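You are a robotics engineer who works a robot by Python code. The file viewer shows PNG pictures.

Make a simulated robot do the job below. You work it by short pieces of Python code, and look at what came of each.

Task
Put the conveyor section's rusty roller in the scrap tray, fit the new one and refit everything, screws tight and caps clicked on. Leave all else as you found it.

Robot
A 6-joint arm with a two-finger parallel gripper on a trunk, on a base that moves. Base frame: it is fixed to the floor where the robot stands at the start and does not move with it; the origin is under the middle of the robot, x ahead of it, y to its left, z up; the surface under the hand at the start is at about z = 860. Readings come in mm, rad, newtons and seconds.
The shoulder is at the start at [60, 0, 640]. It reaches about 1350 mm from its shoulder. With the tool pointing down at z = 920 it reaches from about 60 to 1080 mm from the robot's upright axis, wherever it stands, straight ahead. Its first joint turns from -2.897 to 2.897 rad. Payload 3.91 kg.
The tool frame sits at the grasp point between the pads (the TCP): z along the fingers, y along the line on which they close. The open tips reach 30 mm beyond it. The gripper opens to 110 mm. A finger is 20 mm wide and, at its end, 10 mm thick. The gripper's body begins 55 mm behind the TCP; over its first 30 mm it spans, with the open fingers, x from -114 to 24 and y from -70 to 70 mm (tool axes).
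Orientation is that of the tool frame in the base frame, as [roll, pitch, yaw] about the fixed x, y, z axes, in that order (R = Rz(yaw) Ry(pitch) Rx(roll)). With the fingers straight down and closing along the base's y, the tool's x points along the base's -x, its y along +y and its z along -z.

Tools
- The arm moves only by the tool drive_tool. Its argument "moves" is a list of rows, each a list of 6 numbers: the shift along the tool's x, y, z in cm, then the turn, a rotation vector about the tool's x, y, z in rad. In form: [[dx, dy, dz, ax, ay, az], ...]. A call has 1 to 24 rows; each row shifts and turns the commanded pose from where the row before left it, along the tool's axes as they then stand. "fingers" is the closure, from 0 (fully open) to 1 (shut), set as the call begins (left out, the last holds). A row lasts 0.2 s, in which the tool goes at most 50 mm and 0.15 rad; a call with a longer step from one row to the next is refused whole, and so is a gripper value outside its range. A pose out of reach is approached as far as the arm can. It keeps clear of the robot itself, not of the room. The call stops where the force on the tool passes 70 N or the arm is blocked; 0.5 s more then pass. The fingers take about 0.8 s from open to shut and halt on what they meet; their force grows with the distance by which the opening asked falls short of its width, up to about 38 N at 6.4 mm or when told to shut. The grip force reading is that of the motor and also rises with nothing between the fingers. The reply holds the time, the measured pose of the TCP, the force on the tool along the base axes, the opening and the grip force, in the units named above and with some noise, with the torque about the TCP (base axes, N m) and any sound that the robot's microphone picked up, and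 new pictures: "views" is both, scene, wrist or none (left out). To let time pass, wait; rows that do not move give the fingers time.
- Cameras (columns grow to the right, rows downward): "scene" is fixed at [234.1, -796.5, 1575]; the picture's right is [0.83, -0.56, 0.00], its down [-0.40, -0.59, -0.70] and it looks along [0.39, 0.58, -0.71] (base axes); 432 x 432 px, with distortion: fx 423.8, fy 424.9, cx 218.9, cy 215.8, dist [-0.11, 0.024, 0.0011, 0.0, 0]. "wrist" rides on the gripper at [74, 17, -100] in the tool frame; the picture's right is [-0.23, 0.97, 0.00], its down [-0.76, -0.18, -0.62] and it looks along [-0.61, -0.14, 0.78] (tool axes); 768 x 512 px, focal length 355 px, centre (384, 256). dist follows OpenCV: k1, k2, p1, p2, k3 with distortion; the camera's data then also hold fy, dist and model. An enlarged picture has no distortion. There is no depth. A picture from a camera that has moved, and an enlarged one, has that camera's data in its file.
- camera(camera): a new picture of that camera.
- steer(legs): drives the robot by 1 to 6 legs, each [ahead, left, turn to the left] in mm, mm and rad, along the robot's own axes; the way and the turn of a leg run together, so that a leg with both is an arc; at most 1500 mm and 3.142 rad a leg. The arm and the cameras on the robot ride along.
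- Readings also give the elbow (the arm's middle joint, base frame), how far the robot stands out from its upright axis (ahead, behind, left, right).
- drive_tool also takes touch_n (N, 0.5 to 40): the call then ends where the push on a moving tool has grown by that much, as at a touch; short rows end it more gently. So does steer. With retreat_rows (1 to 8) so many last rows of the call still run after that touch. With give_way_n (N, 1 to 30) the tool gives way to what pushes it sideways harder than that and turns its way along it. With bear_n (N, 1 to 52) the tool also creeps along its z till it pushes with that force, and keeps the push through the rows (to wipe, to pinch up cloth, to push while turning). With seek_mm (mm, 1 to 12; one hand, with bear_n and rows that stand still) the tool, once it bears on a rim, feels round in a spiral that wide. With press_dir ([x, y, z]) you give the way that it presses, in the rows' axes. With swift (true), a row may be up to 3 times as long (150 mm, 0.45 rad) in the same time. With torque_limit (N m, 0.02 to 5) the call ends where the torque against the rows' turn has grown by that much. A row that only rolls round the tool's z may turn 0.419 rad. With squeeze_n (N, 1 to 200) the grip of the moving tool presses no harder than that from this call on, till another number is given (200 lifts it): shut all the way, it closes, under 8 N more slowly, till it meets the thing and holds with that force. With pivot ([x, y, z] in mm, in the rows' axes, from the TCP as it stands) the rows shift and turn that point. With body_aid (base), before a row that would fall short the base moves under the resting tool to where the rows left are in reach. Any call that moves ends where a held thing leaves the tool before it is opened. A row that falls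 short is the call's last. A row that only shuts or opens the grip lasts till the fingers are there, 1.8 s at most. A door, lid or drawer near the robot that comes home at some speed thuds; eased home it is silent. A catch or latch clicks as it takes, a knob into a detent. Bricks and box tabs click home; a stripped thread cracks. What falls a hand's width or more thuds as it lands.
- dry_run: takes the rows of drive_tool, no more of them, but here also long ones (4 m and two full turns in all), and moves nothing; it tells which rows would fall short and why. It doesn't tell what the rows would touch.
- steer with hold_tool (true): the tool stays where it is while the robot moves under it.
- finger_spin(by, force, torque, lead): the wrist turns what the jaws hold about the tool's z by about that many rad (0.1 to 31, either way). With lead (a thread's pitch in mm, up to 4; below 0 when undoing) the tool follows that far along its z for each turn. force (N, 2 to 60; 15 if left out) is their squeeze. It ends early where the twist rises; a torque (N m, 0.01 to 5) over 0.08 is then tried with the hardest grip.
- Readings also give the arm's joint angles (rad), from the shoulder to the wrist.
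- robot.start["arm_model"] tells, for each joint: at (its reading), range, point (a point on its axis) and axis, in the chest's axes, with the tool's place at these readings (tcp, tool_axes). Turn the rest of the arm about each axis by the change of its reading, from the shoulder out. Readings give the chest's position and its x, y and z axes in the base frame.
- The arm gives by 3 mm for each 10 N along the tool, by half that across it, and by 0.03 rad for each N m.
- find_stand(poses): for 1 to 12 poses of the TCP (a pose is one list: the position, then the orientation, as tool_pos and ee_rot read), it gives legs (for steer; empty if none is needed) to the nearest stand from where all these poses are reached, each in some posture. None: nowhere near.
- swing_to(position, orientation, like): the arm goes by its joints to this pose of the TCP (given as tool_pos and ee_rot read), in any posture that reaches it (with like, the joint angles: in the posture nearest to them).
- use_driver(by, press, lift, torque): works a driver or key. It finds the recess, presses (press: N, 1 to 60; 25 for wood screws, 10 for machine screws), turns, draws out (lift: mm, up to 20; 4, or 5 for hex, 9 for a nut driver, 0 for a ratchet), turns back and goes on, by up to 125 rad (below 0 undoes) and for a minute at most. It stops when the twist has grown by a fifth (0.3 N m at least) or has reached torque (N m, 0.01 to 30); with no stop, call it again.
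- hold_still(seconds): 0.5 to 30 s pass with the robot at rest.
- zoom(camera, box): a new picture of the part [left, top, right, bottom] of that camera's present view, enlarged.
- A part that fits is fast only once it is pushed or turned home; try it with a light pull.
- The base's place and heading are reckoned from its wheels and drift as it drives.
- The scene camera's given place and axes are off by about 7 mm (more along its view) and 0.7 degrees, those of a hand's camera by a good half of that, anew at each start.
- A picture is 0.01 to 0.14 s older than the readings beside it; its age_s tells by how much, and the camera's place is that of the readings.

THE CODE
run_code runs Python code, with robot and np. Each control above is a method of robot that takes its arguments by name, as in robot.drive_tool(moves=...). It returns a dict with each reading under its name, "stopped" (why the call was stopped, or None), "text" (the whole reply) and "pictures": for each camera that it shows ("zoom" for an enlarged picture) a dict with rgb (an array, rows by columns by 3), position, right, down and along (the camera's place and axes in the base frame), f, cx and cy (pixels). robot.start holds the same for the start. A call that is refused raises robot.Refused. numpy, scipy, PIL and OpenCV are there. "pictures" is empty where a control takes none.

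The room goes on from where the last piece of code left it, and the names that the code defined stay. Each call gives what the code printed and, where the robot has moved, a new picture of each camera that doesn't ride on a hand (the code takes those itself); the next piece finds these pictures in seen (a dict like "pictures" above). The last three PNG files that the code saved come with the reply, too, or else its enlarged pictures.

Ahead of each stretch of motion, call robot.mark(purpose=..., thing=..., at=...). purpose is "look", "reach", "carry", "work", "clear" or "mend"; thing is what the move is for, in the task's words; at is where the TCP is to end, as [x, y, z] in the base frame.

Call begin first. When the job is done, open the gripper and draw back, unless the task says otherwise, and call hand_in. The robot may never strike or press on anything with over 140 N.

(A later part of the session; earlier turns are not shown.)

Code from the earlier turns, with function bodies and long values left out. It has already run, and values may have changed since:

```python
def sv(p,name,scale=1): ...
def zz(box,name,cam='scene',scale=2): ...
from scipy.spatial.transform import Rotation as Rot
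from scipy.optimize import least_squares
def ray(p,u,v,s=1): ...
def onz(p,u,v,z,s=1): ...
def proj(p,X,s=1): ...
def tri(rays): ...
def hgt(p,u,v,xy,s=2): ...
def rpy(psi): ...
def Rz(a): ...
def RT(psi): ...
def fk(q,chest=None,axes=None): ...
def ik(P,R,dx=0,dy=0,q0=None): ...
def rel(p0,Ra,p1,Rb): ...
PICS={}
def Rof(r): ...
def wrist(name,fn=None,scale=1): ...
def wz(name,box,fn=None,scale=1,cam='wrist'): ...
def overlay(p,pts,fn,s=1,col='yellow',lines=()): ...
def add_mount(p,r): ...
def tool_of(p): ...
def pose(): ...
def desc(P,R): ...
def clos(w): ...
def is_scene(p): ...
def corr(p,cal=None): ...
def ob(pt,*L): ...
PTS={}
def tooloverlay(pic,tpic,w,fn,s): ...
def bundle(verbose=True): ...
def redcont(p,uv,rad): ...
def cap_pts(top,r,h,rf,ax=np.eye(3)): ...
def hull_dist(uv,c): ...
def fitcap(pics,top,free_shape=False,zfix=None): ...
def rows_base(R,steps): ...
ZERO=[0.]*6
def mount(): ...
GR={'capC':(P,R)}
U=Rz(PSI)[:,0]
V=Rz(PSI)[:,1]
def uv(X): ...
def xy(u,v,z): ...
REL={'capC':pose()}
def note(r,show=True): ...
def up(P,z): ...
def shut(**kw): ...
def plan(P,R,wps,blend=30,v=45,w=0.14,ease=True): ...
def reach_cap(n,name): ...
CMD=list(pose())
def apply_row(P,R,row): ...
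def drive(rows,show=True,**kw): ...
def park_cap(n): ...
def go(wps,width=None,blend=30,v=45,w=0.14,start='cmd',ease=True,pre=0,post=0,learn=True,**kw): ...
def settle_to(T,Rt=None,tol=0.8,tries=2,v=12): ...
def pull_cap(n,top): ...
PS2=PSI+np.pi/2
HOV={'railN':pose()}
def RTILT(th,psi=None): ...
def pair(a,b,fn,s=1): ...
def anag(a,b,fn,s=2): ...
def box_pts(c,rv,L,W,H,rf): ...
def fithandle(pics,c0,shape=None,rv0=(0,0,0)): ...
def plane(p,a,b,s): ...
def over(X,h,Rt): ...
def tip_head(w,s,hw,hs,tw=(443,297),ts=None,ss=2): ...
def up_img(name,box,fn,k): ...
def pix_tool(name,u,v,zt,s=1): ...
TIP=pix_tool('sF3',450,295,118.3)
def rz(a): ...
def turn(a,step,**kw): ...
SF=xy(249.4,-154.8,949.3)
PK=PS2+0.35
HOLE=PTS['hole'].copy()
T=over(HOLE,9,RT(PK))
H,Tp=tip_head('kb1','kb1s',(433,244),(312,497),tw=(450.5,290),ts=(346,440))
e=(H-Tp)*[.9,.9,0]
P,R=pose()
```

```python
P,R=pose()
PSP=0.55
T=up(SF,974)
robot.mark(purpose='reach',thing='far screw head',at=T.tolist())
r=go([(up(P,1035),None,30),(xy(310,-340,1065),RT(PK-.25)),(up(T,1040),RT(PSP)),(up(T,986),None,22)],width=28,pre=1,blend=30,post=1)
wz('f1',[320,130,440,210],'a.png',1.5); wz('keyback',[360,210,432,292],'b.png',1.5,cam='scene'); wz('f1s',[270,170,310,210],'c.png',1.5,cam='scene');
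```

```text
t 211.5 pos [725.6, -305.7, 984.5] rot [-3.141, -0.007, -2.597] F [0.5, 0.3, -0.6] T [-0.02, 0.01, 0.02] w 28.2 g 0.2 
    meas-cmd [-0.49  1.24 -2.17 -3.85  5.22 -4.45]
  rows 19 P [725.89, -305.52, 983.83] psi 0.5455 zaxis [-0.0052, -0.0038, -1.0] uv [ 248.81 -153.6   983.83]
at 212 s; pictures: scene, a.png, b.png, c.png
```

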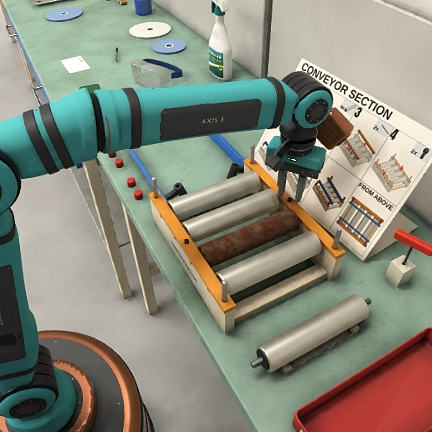

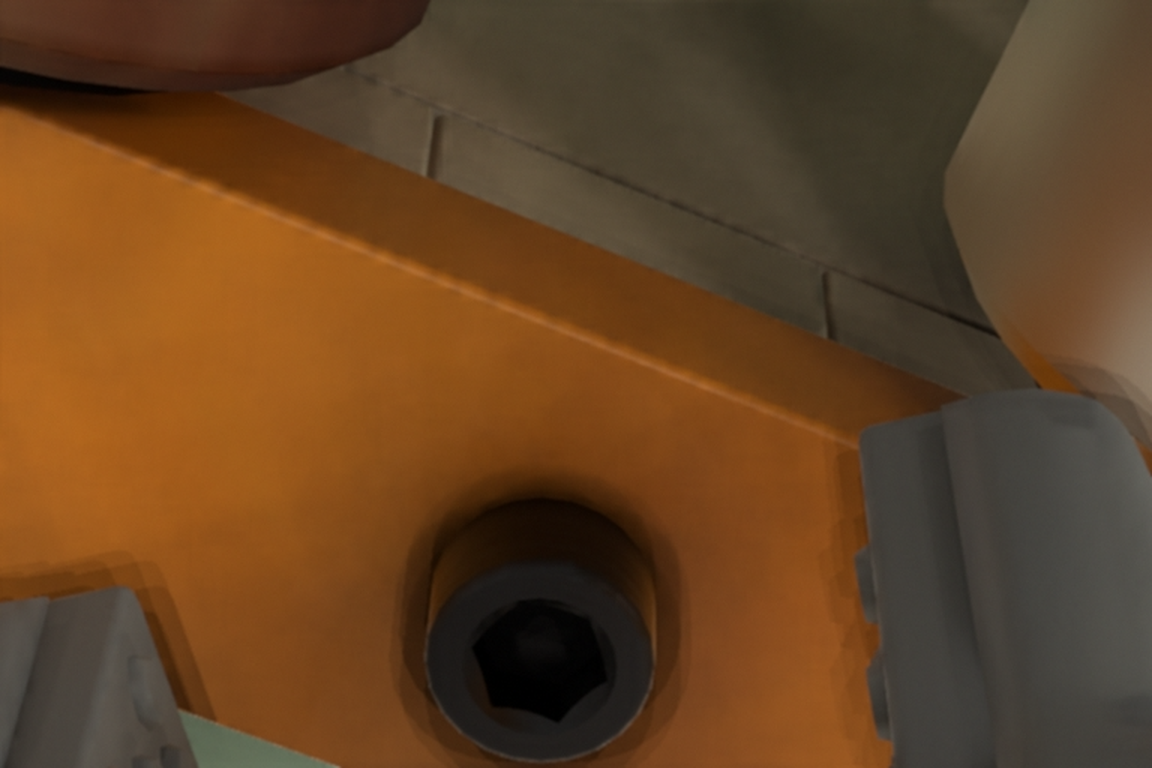

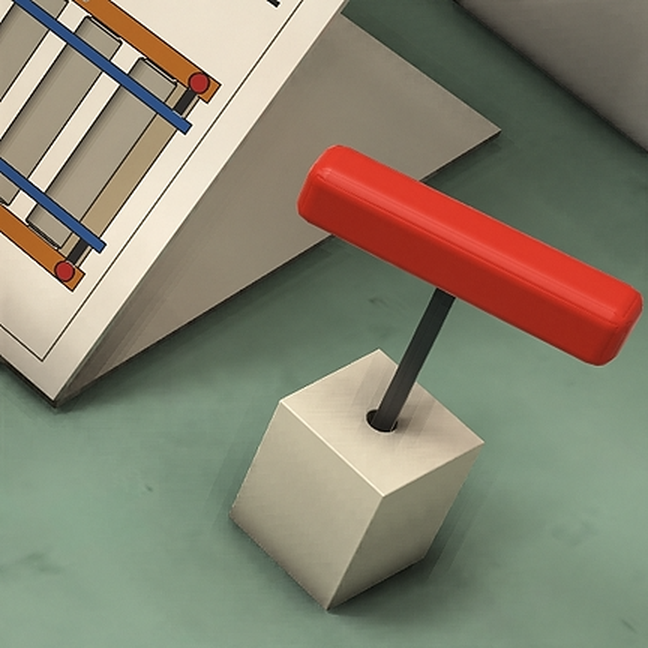

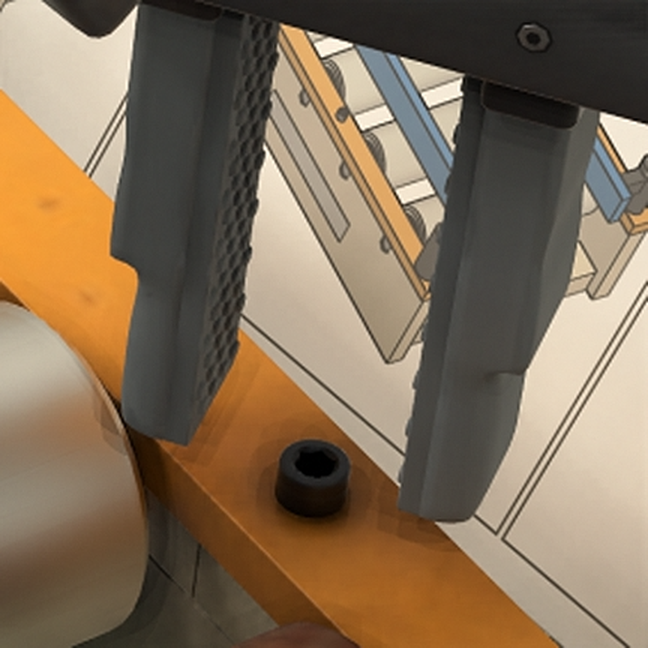

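```python
H,e=tri([ray(corr(PICS['f1']),540,661,1.5),ray(corr(PICS['f1s']),316,462,1.5)]); P,R=pose()
print(uv(H),e,'in tool',R.T@(H-P))
ht=R.T@(H-P); d=R@np.array([ht[0],ht[1],0])
r=drive(rows_base(CMD[1],[d*.8+[0,0,-3],[0,0,-3]]+[[0,0,-1]]*8),touch_n=3,fingers=clos(18.5))
P,R=pose(); print(desc(P,R),uv(P))
wz('f2',[320,140,440,220],'a.png',1.5); wz('f2s',[270,170,310,210],'c.png',1.5,cam='scene');
```

```text
[ 249.41 -154.16  948.35] [0.21216683065434036, 0.21216683065413067] in tool [-0.39 -0.78 35.49]
t 214.3 pos [725.8, -307.6, 972.5] rot [3.14, -0.007, -2.597] F [0.2, -0.2, 1.0] T [0.0, 0.04, -0.03] w 18.1 g 0.0 STOP
   > stopped in row 10: the force on the tool changed by as much as was asked; the commanded pose now lies on the row's line, as far along as the tool got
    meas-cmd [ 0.2  -1.63  0.   -0.99  6.6  -4.62]
P [727.0, -308.33, 973.55] psi 0.5449 zaxis [-0.0072, -0.0014, -1.0] [ 250.14 -156.32  973.55]
at 214 s; pictures: scene, a.png, c.png
```

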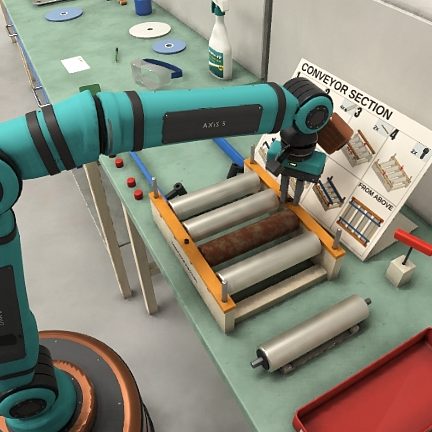

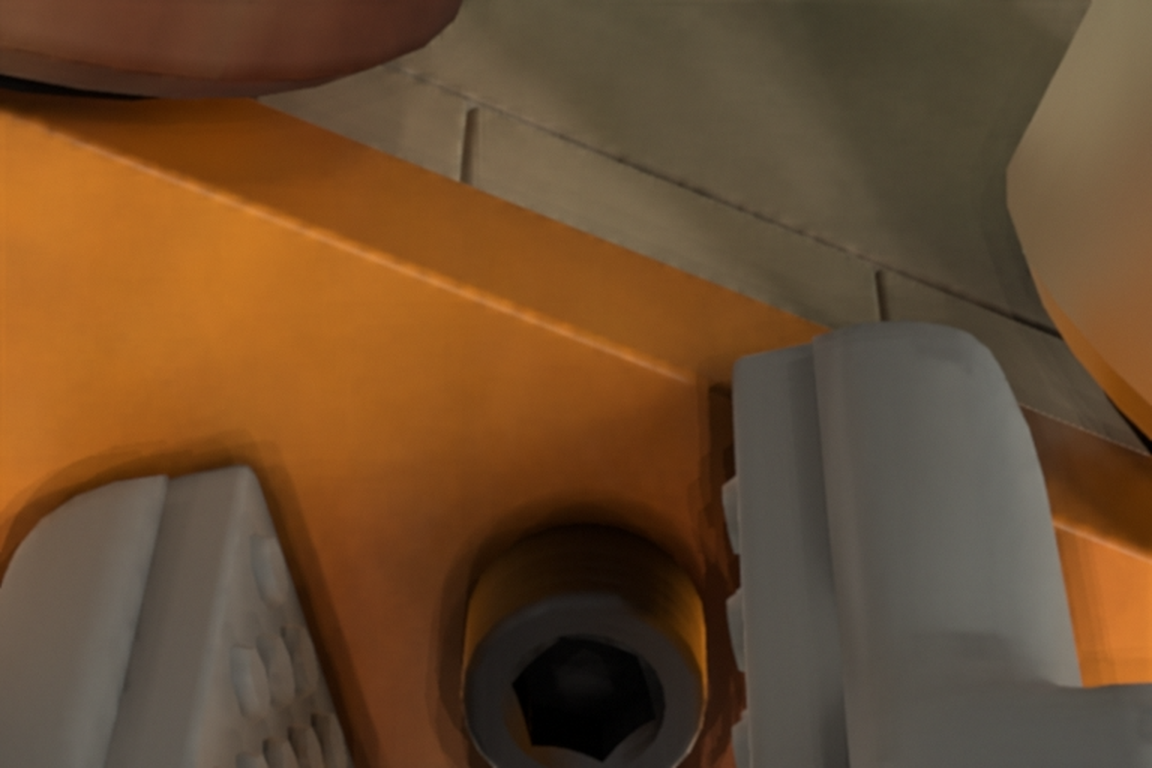

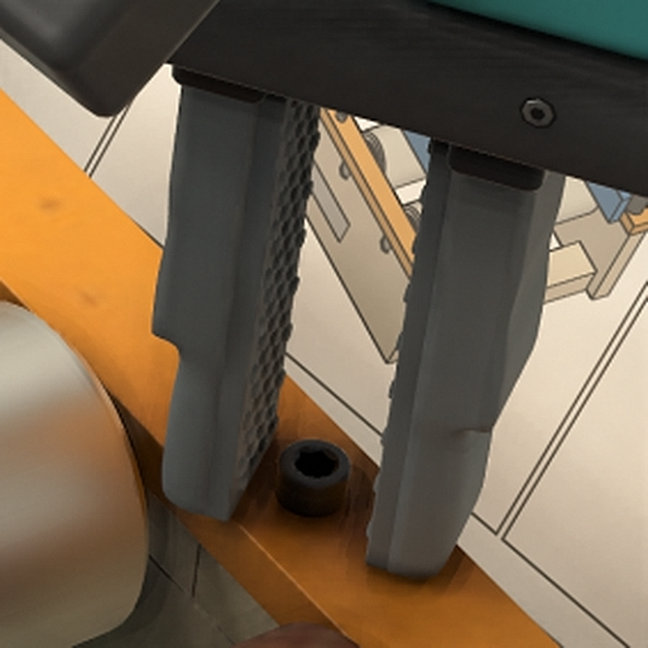

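```python
ht=pix_tool('f2',584,700,23.6,1.5); print(ht)
P,R=pose(); d=R@np.array([ht[0],ht[1],0])
r=drive(rows_base(CMD[1],[d*.6+[0,0,1.3]])); print(desc(*pose()),uv(pose()[0]))
robot.mark(purpose='work',thing='spin out far screw',at=(pose()[0]+[0,0,6]).tolist())
r=note(robot.finger_spin(by=-31,force=15,lead=-1.0))
P,R=pose(); print(desc(P,R),uv(P))
wz('f3',[320,140,440,220],'a.png',1.5); wz('f3s',[270,170,310,210],'c.png',1.5,cam='scene');
```

```text
[-0.1   1.56 23.6 ]
t 214.6 pos [725.8, -307.6, 972.5] rot [3.14, -0.007, -2.597] F [-0.7, 0.6, -1.3] T [0.01, 0.0, 0.01] w 18.1 g 0.1 
    meas-cmd [ 0.7  -2.48 -1.23 -1.23  6.91 -4.54]
P [727.07, -308.35, 973.62] psi 0.5449 zaxis [-0.0075, -0.0017, -1.0] [ 250.21 -156.33  973.62]
t 282.4 pos [725.9, -308.3, 977.2] rot [-3.13, -0.005, -0.65] F [0.3, 0.6, 0.7] T [0.02, 0.02, 0.0] w 16.5 g 0.0 
   > mean force: [0.0, 0.05, 0.39]
   > fingers rolled: -17.628
   > strokes: 7
P [725.24, -308.26, 976.84] psi 2.4906 zaxis [0.0095, 0.005, -0.9999] [ 248.38 -156.38  976.84]
at 282 s; pictures: scene, a.png, c.png
```

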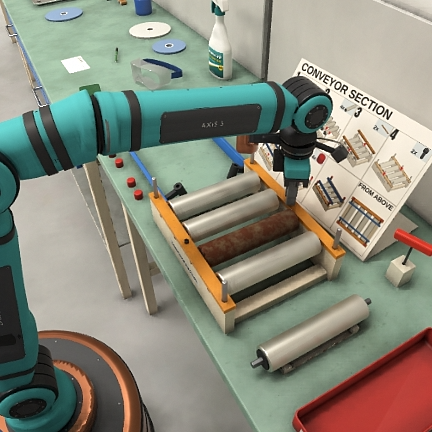

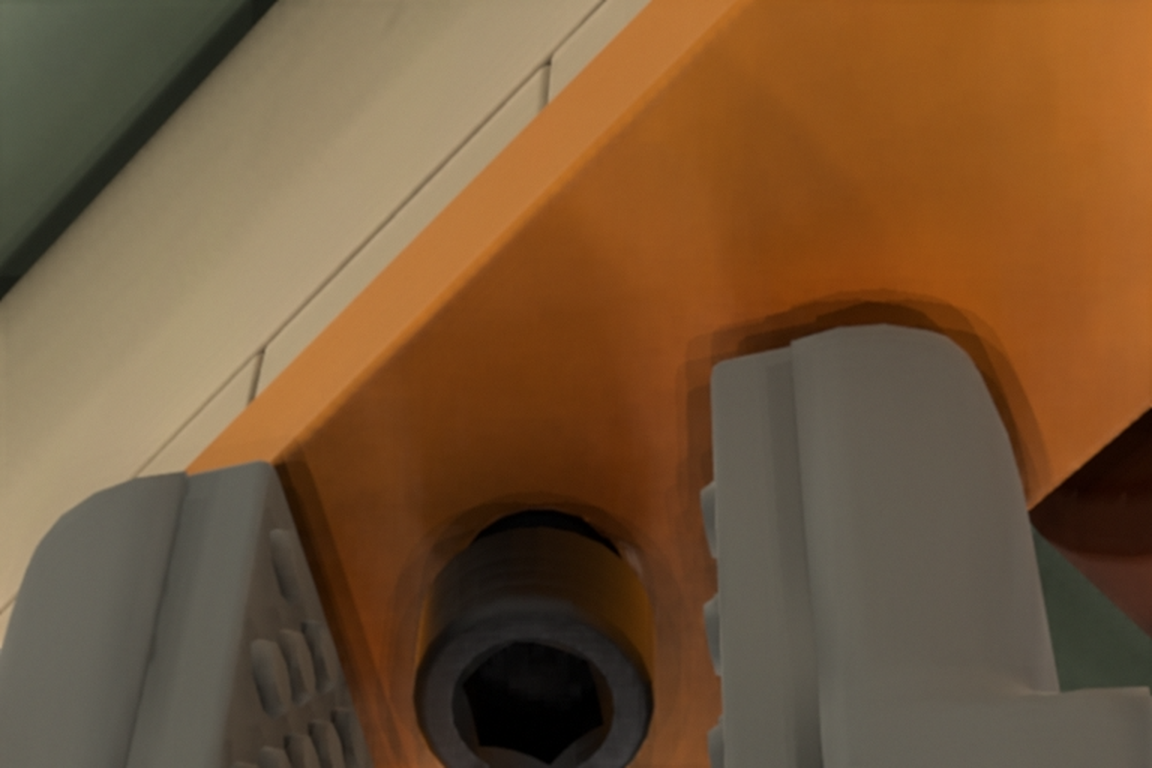

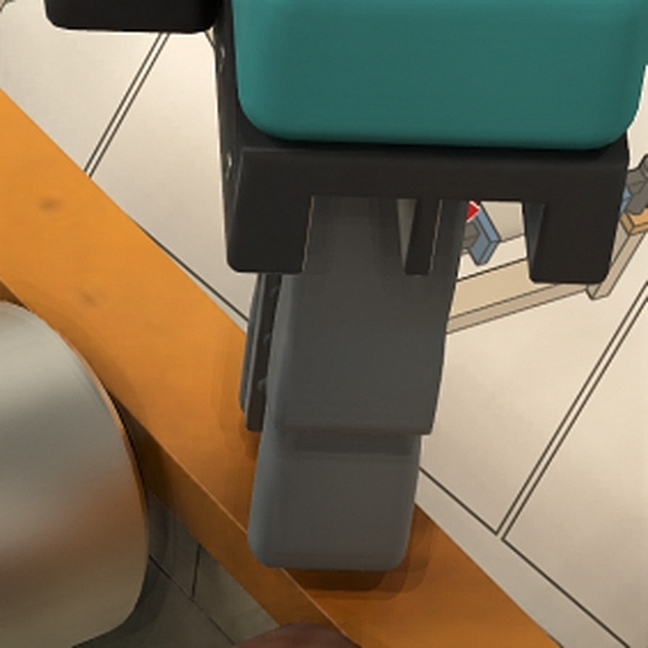

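```python
r=note(robot.finger_spin(by=-31,force=15,lead=-1.0))
P,R=pose(); print(desc(P,R),uv(P))
wz('f4',[320,140,440,220],'a.png',1.5); wz('f4s',[270,170,310,210],'c.png',1.5,cam='scene');
```

```text
t 308.8 pos [725.0, -307.3, 984.0] rot [-3.131, -0.011, -0.651] F [-0.2, 0.6, -0.4] T [-0.01, 0.01, 0.04] w 8.5 g 23.7 STOP
   > fingers rolled: -6.283
   > strokes: 3
   > stopped: it has come off its thread and is still held
P [724.52, -306.47, 983.38] psi 2.4905 zaxis [0.0132, 0.0018, -0.9999] [ 247.52 -154.65  983.38]
at 309 s; pictures: scene, a.png, c.png
```

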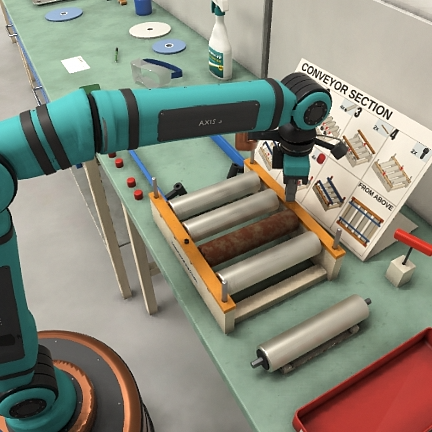

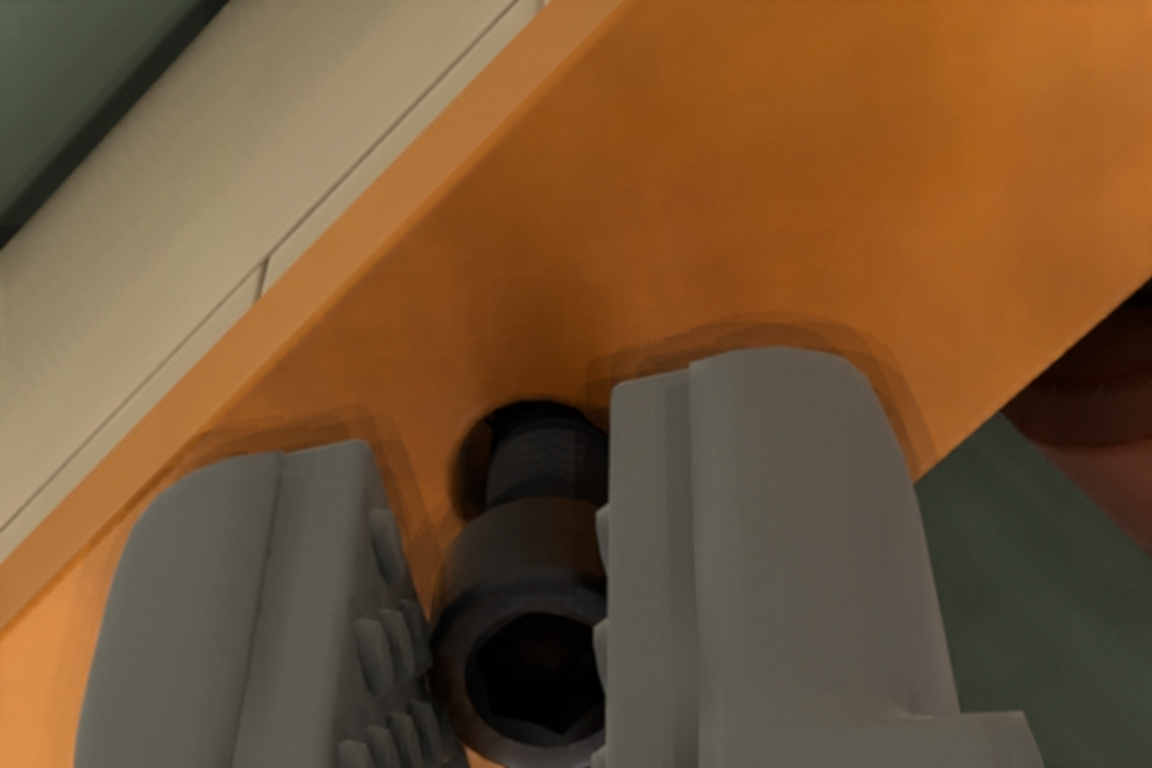

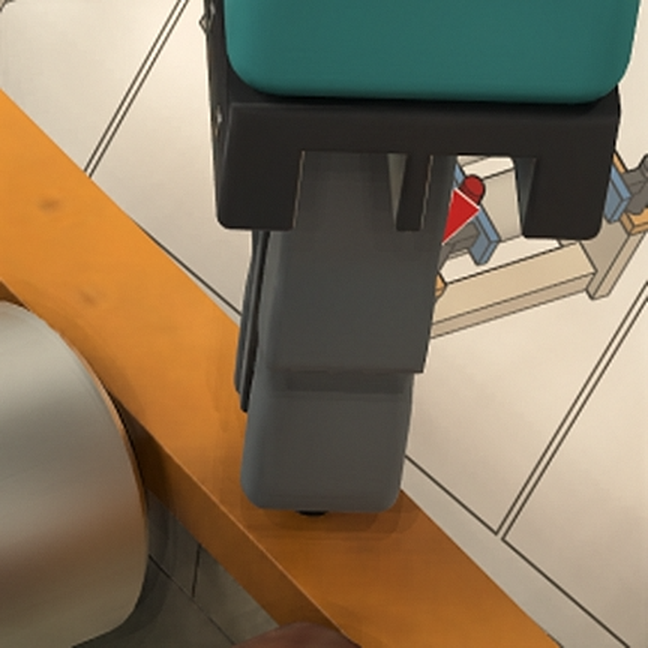

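```python
CMD[0],CMD[1]=pose()
robot.mark(purpose='carry',thing='rest far screw in its bar',at=(pose()[0]+[0,0,-5]).tolist())
r=drive(rows_base(CMD[1],[[0,0,-.9]]*9),touch_n=2)
P,R=pose(); print(desc(P,R),uv(P))
wz('f5',[320,140,440,220],'a.png',1.5)
# roller silhouettes: each edge ray gives a tangent line in the v-z plane
def tang(name,pts,s):
    out=[]
    for q in pts:
        o,d=ray(corr(PICS[name]),*q,s); o=uv(o); d=np.array([d@U,d@V,d[2]])
        n=np.array([-d[2],d[1]]); n/=np.linalg.norm(n); out.append((n,n@o[1:]))
    return out
def fitroll(L,v0):
    f=lambda x:[abs(n@x[:2]-c)-x[2] for n,c in L]
    s=least_squares(f,[v0,926,25]); print(s.x,np.round(s.fun,2)); return s.x
sv(PICS['hRNf'],'b.png',1.5); sv(PICS['wA1f'],'c.png',1.5)
fitroll(tang('r1f',[(0,160),(430,38),(200,280),(640,180)],1.5)+tang('hRNf',[(90,127),(420,38),(200,238),(630,130)],1.5)+tang('wA1f',[(818,260),(808,450),(972,240),(925,430)],1.5)+tang('ZS',[(600,483),(730,428),(760,735),(850,697)],2),-190)
fitroll(tang('r1f',[(150,345),(640,243),(230,447),(560,388)],1.5)+tang('hRNf',[(230,285),(630,192),(310,372),(640,308)],1.5)+tang('r2f',[(700,230),(1100,128),(720,348),(1140,275)],1.5)+tang('ZS',[(410,197),(530,150),(540,447),(700,385)],2),-120)
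```

```text
t 310.9 pos [725.5, -307.5, 978.3] rot [-3.131, -0.011, -0.651] F [0.2, -0.6, 1.3] T [-0.04, 0.01, 0.0] w 8.5 g 24.1 STOP
   > stopped in row 8: the force on the tool changed by as much as was asked; the commanded pose now lies on the row's line, as far along as the tool got
    meas-cmd [ 0.23 -0.77  0.   -0.87 -0.07 -0.33]
P [724.74, -307.24, 978.93] psi 2.4901 zaxis [0.0132, 0.001, -0.9999] [ 247.81 -155.4   978.93]
[-191.64  926.61   24.48] [ 1.14  0.    0.48  1.62  0.9  -1.57 -1.11 -1.34 -0.61 -1.02  0.81  0.65 -0.66 -0.5   0.5   0.72]
[-117.36  926.81   24.49] [ 0.34 -1.42  0.43  0.49  0.73  0.84 -0.37  0.26 -3.09  1.75 -1.05  0.19 -0.01  0.06  0.13  0.73]
at 311 s; pictures: scene, a.png, b.png, c.png
```

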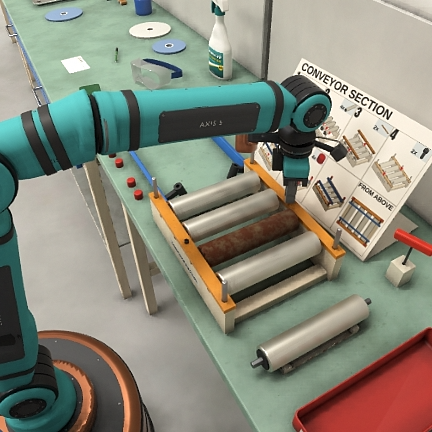

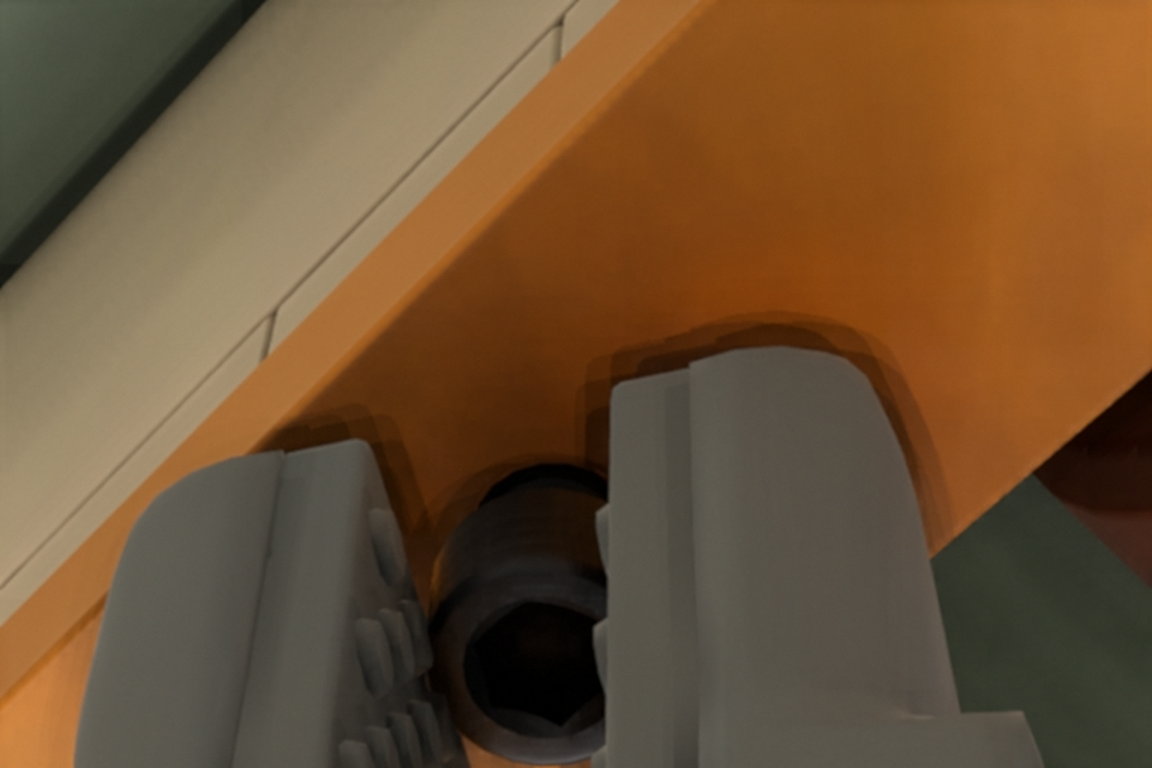

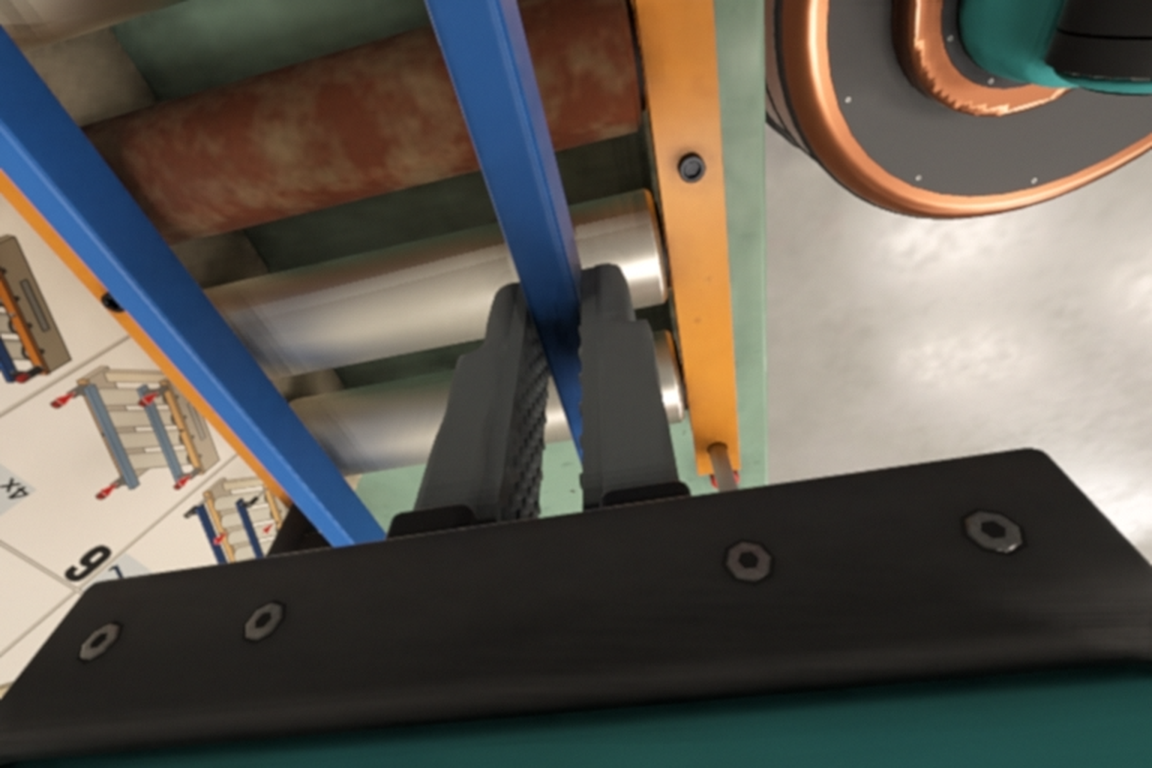

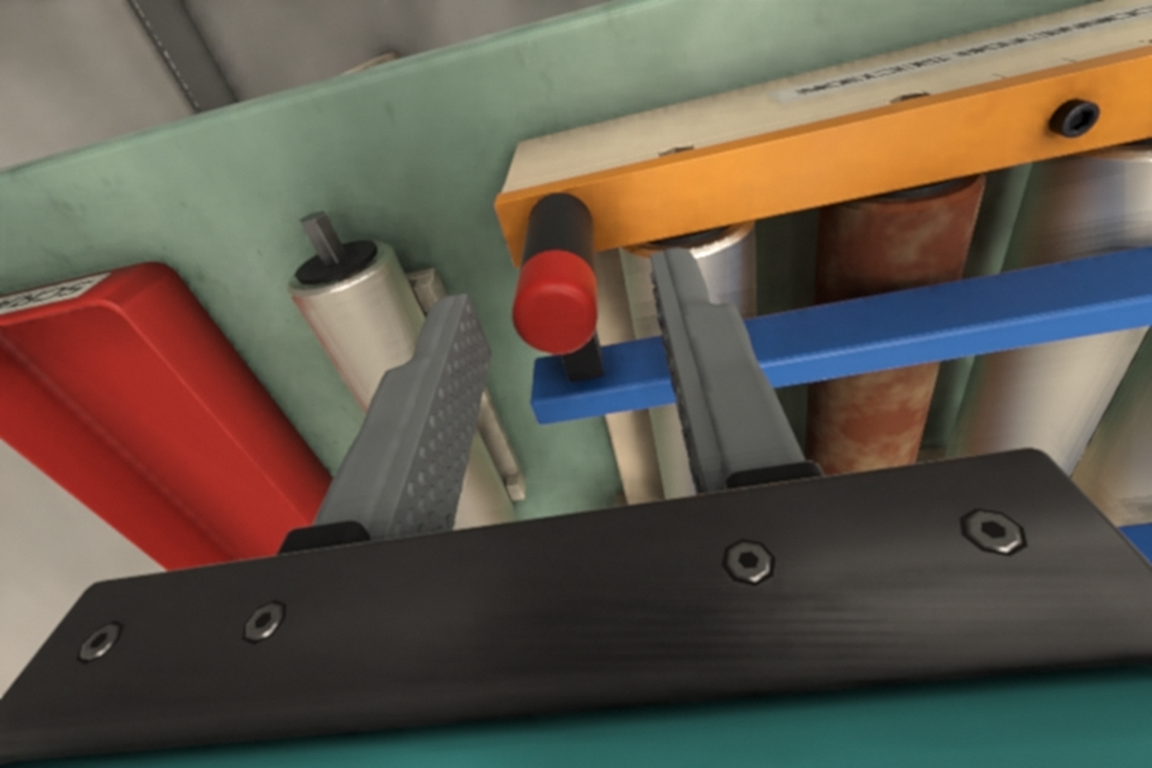

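```python
P,R=pose(); CMD[0]=P.copy(); CMD[1]=R.copy()
CMD[1]=Rot.from_rotvec(np.array([0,0,0.])).as_matrix()@CMD[1]
T=xy(249.4,-154.9,966.5)
robot.mark(purpose='reach',thing='far clamp bar',at=T.tolist())
r=go([(up(P,985),None,8),(up(T,987),RT(PS2))],width=20,pre=1,blend=3,learn=True)
wz('bF0',[300,130,450,230],'b.png',1.5)
r=go([(up(T,975),RT(PS2))],width=36,v=6,learn=True)
wz('bF1',[270,100,510,260],'a.png',1.5);
```

```text
t 313.9 pos [726.3, -306.8, 987.0] rot [3.139, 0.0, -1.648] F [-0.6, 0.4, 0.1] T [0.04, 0.0, -0.01] w 20.4 g 0.0 
    meas-cmd [-0.1   0.93  1.21  0.33  0.8  -0.71]
  rows 12 P [726.27, -305.93, 988.21] psi 1.4921 zaxis [-0.0008, 0.0003, -1.0] uv [ 249.23 -153.98  988.21]
t 315.0 pos [727.2, -307.9, 974.0] rot [3.139, 0.0, -1.648] F [-0.5, 0.2, 0.2] T [-0.01, 0.0, 0.0] w 36.5 g 0.1 
    meas-cmd [-1.19 -0.01 -0.21 -0.37  3.66  0.68]
  rows 4 P [725.18, -306.87, 974.79] psi 1.4935 zaxis [-0.0037, -0.0004, -1.0] uv [ 248.22 -155.    974.79]
at 315 s; pictures: scene, b.png, a.png
```

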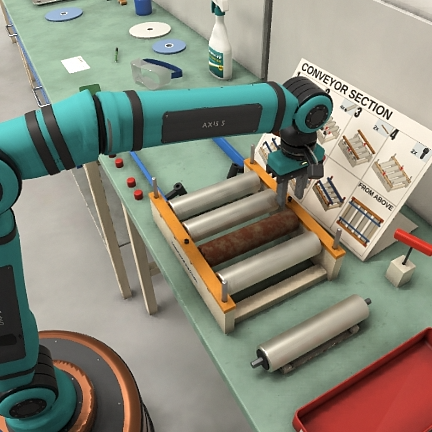

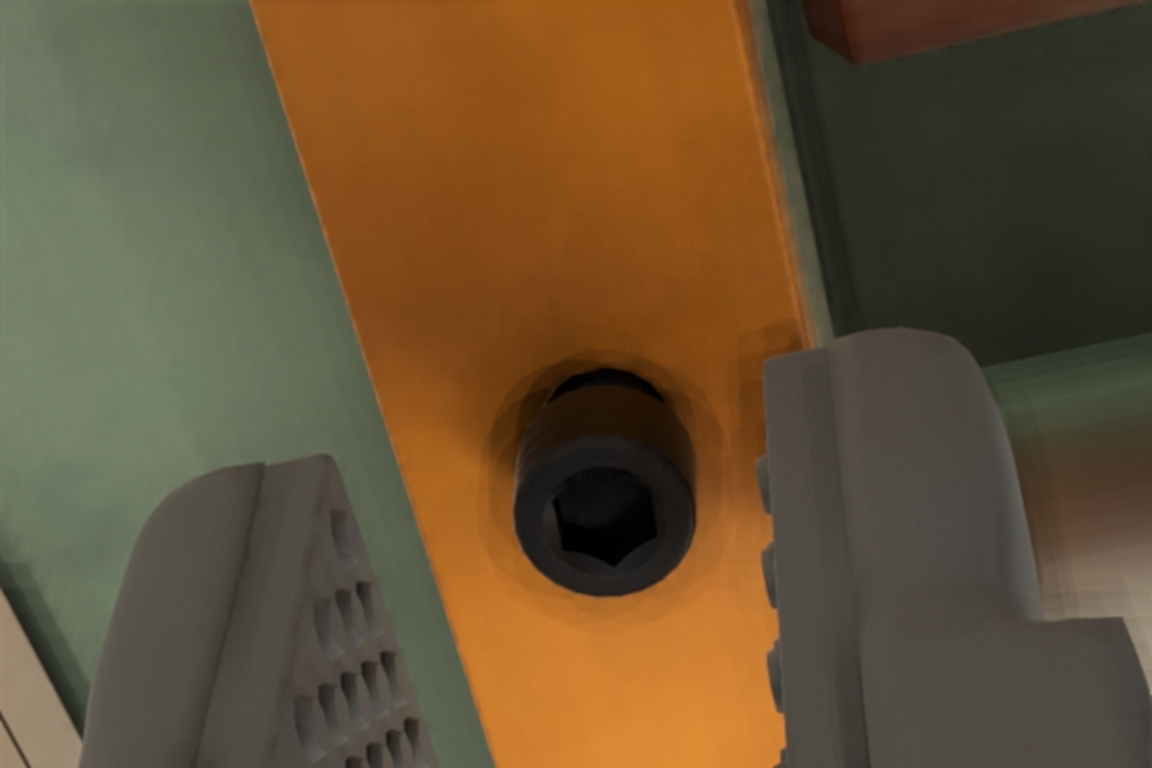

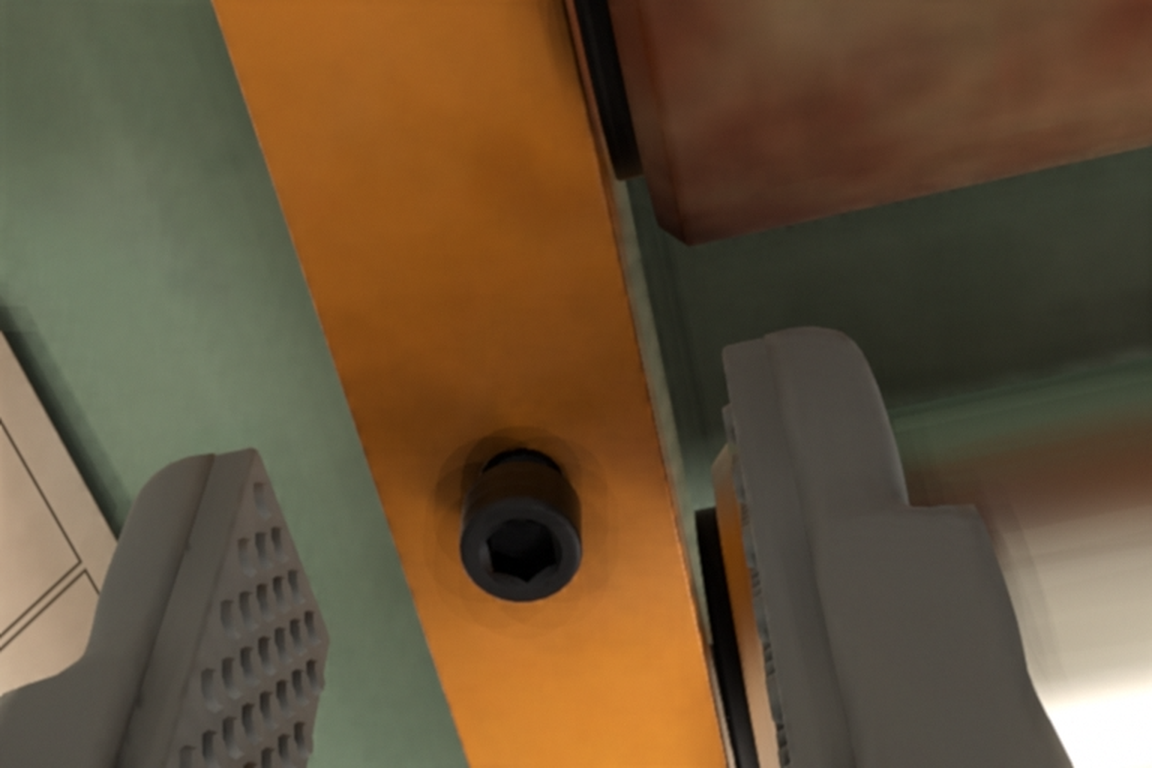

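```python
c=corr(PICS['bF1'])
e=[uv(onz(c,*q,943.3,1.5)) for q in [(213,0),(465,767),(565,0),(722,767)]]; print(e, uv(onz(c,521,551,954.5,1.5)))
um=np.mean([x[0] for x in e]); assert abs(um-249.4)<2
r=go([(xy(um,-154.9,966.3),RT(PS2))],v=5,learn=False,touch_n=5)
assert not r['stopped']
r=drive([ZERO]*3,fingers=1.0); GR['barF']=pose(); print(desc(*GR['barF']),uv(GR['barF'][0]))
wz('gBF',[270,100,510,260]); wz('gBFsB',[295,210,367,282],cam='scene')
assert 22<r['gripper_width']<25.5 and np.linalg.norm(r['ft_force'])<7
P,R=pose()
robot.mark(purpose='work',thing='lift far clamp bar off its pins',at=up(P,1036).tolist())
r=drive(rows_base(CMD[1],[[0,0,3]]*4+[[0,0,5]]*11+[[0,0,3]]),touch_n=8)
HOV['barF']=pose(); print(desc(*HOV['barF']),uv(HOV['barF'][0]))
wz('hBFsB',[305,195,377,267],'a.png',2,cam='scene'); wz('hBFsD',[220,115,292,187],'b.png',2,cam='scene'); wz('hBF',[270,100,510,260]); wrist('hBFf','c.png',1.5);
```

```text
[array([ 259.06, -197.62,  943.3 ]), array([ 259.72, -127.67,  943.3 ]), array([ 235.35, -192.08,  943.3 ]), array([ 236.2 , -122.27,  943.3 ])] [ 247.06 -156.25  954.5 ]
t 316.0 pos [725.3, -307.6, 966.0] rot [3.139, 0.0, -1.648] F [0.1, 0.5, 0.6] T [0.01, 0.0, 0.03] w 36.5 g 0.0 
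    meas-cmd [ 1.47 -0.07  0.45  1.59  2.68  0.04]
  rows 3 P [726.03, -306.79, 966.75] psi 1.4928 zaxis [-0.0027, 0.0016, -1.0] uv [ 249.05 -154.85  966.75]
t 317.1 pos [725.2, -307.2, 965.7] rot [-3.138, -0.004, -1.649] F [-0.1, -0.8, -0.7] T [0.01, -0.03, -0.04] w 23.7 g 38.0 
   > mean force: [-0.34, 0.09, -0.04]
    meas-cmd [ 2.11 -1.17  0.1  -5.32 -3.46 -0.28]
P [726.66, -307.89, 966.4] psi 1.4925 zaxis [0.0035, -0.0053, -1.0] [ 249.77 -155.9   966.4 ]
t 318.5 pos [725.9, -306.5, 969.3] rot [-3.138, -0.004, -1.649] F [0.2, 0.4, -2.7] T [0.02, 0.01, 0.03] w 23.7 g 38.1 STOP
   > stopped in row 4: the force on the tool changed by as much as was asked; the commanded pose now lies on the row's line, as far along as the tool got
    meas-cmd [ 1.66  0.06  0.   -4.05 -2.85 -0.42]
P [726.21, -306.66, 969.57] psi 1.4924 zaxis [0.0028, -0.0041, -1.0] [ 249.23 -154.71  969.57]
at 318 s; pictures: scene, a.png, b.png, c.png
```

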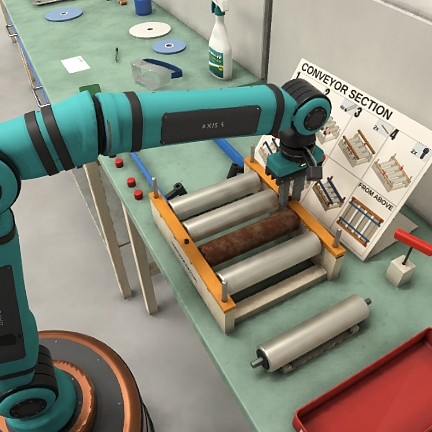

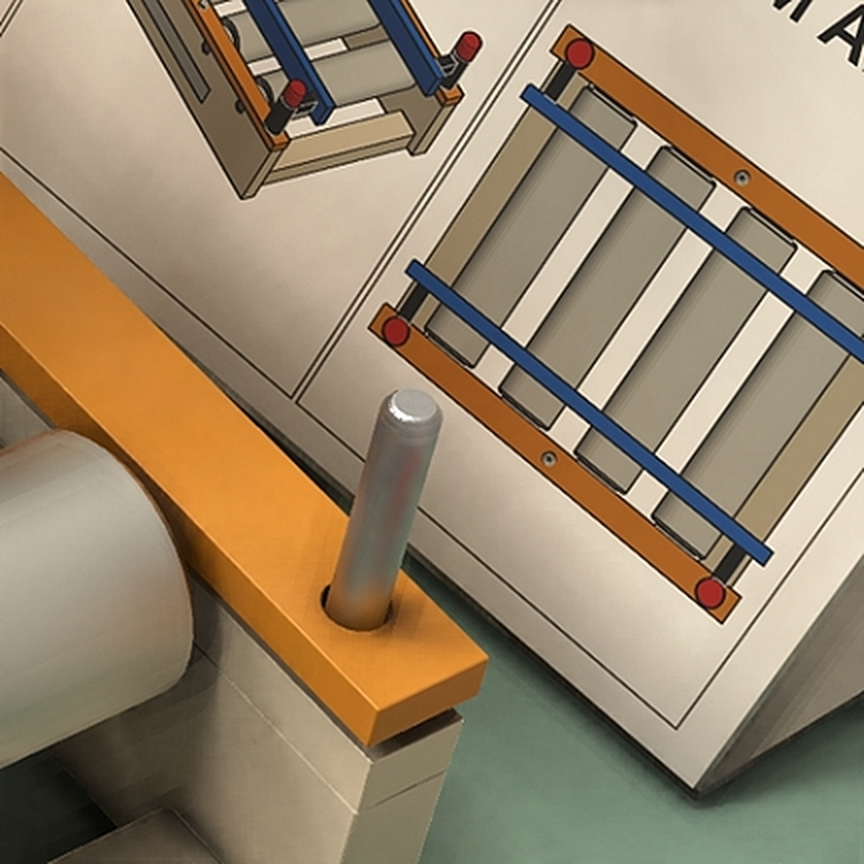

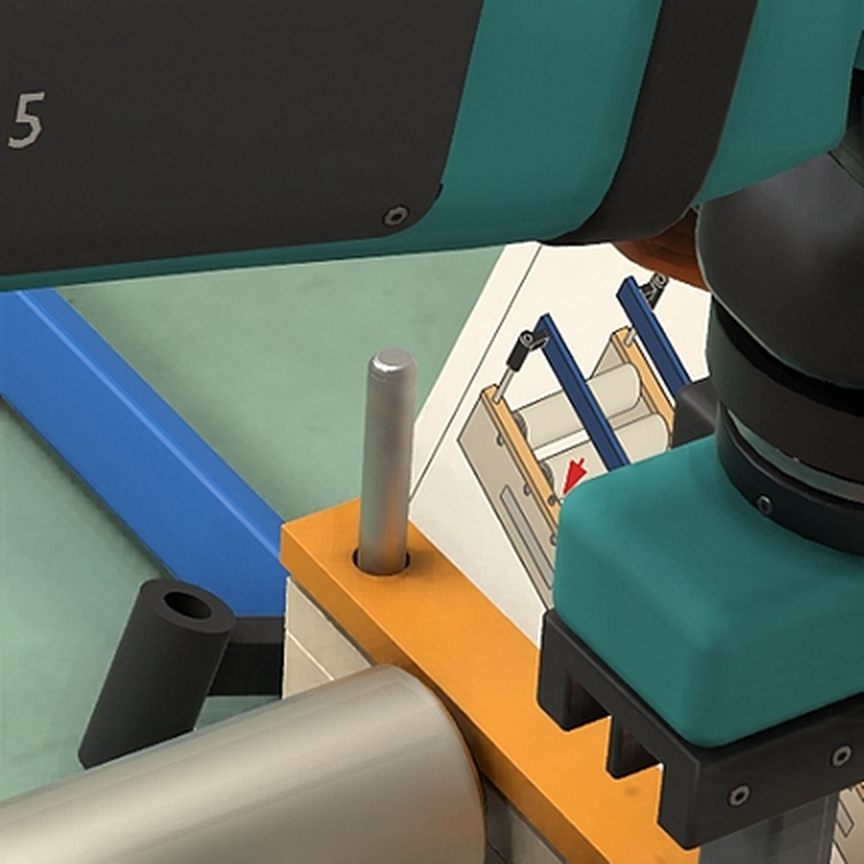

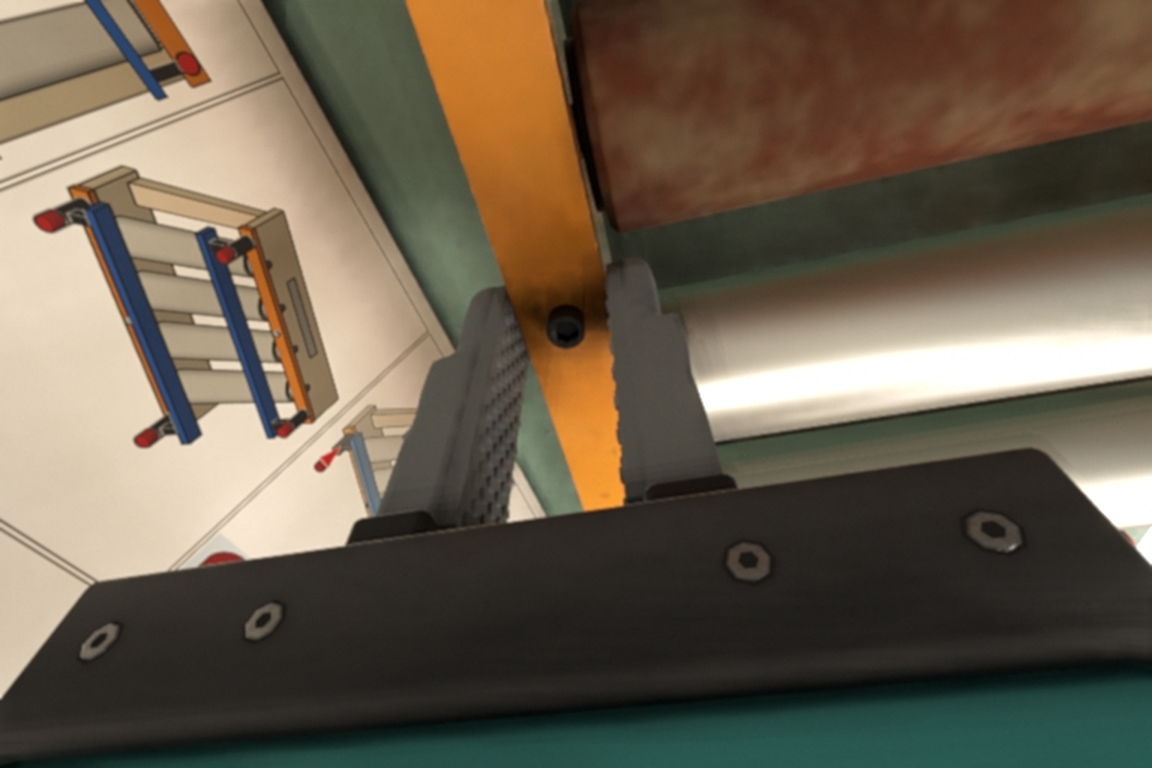

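```python
wz('hBFz',[345,190,405,240],'b.png',1.3)
pair('gBF','hBF','a.png',1)
for n in ('bF0','bF1'): pass
print(uv(onz(corr(PICS['bF0']),605,517,954,1.5)),uv(onz(corr(PICS['bF0']),605,517,951.5,1.5)))
X,e=tri([ray(corr(PICS['bF0']),605,517,1.5),ray(corr(PICS['bF1']),521,551,1.5)]); print(uv(X),e)
wz('hBFs',[270,170,310,210],'c.png',2,cam='scene');
```

```text
[ 248.43 -154.88  954.  ] [ 248.82 -153.54  951.5 ]
[ 251.04 -143.92  933.76] [0.5272296200643123, 0.5272296200645141]
at 318 s; pictures: b.png, a.png, c.png
```

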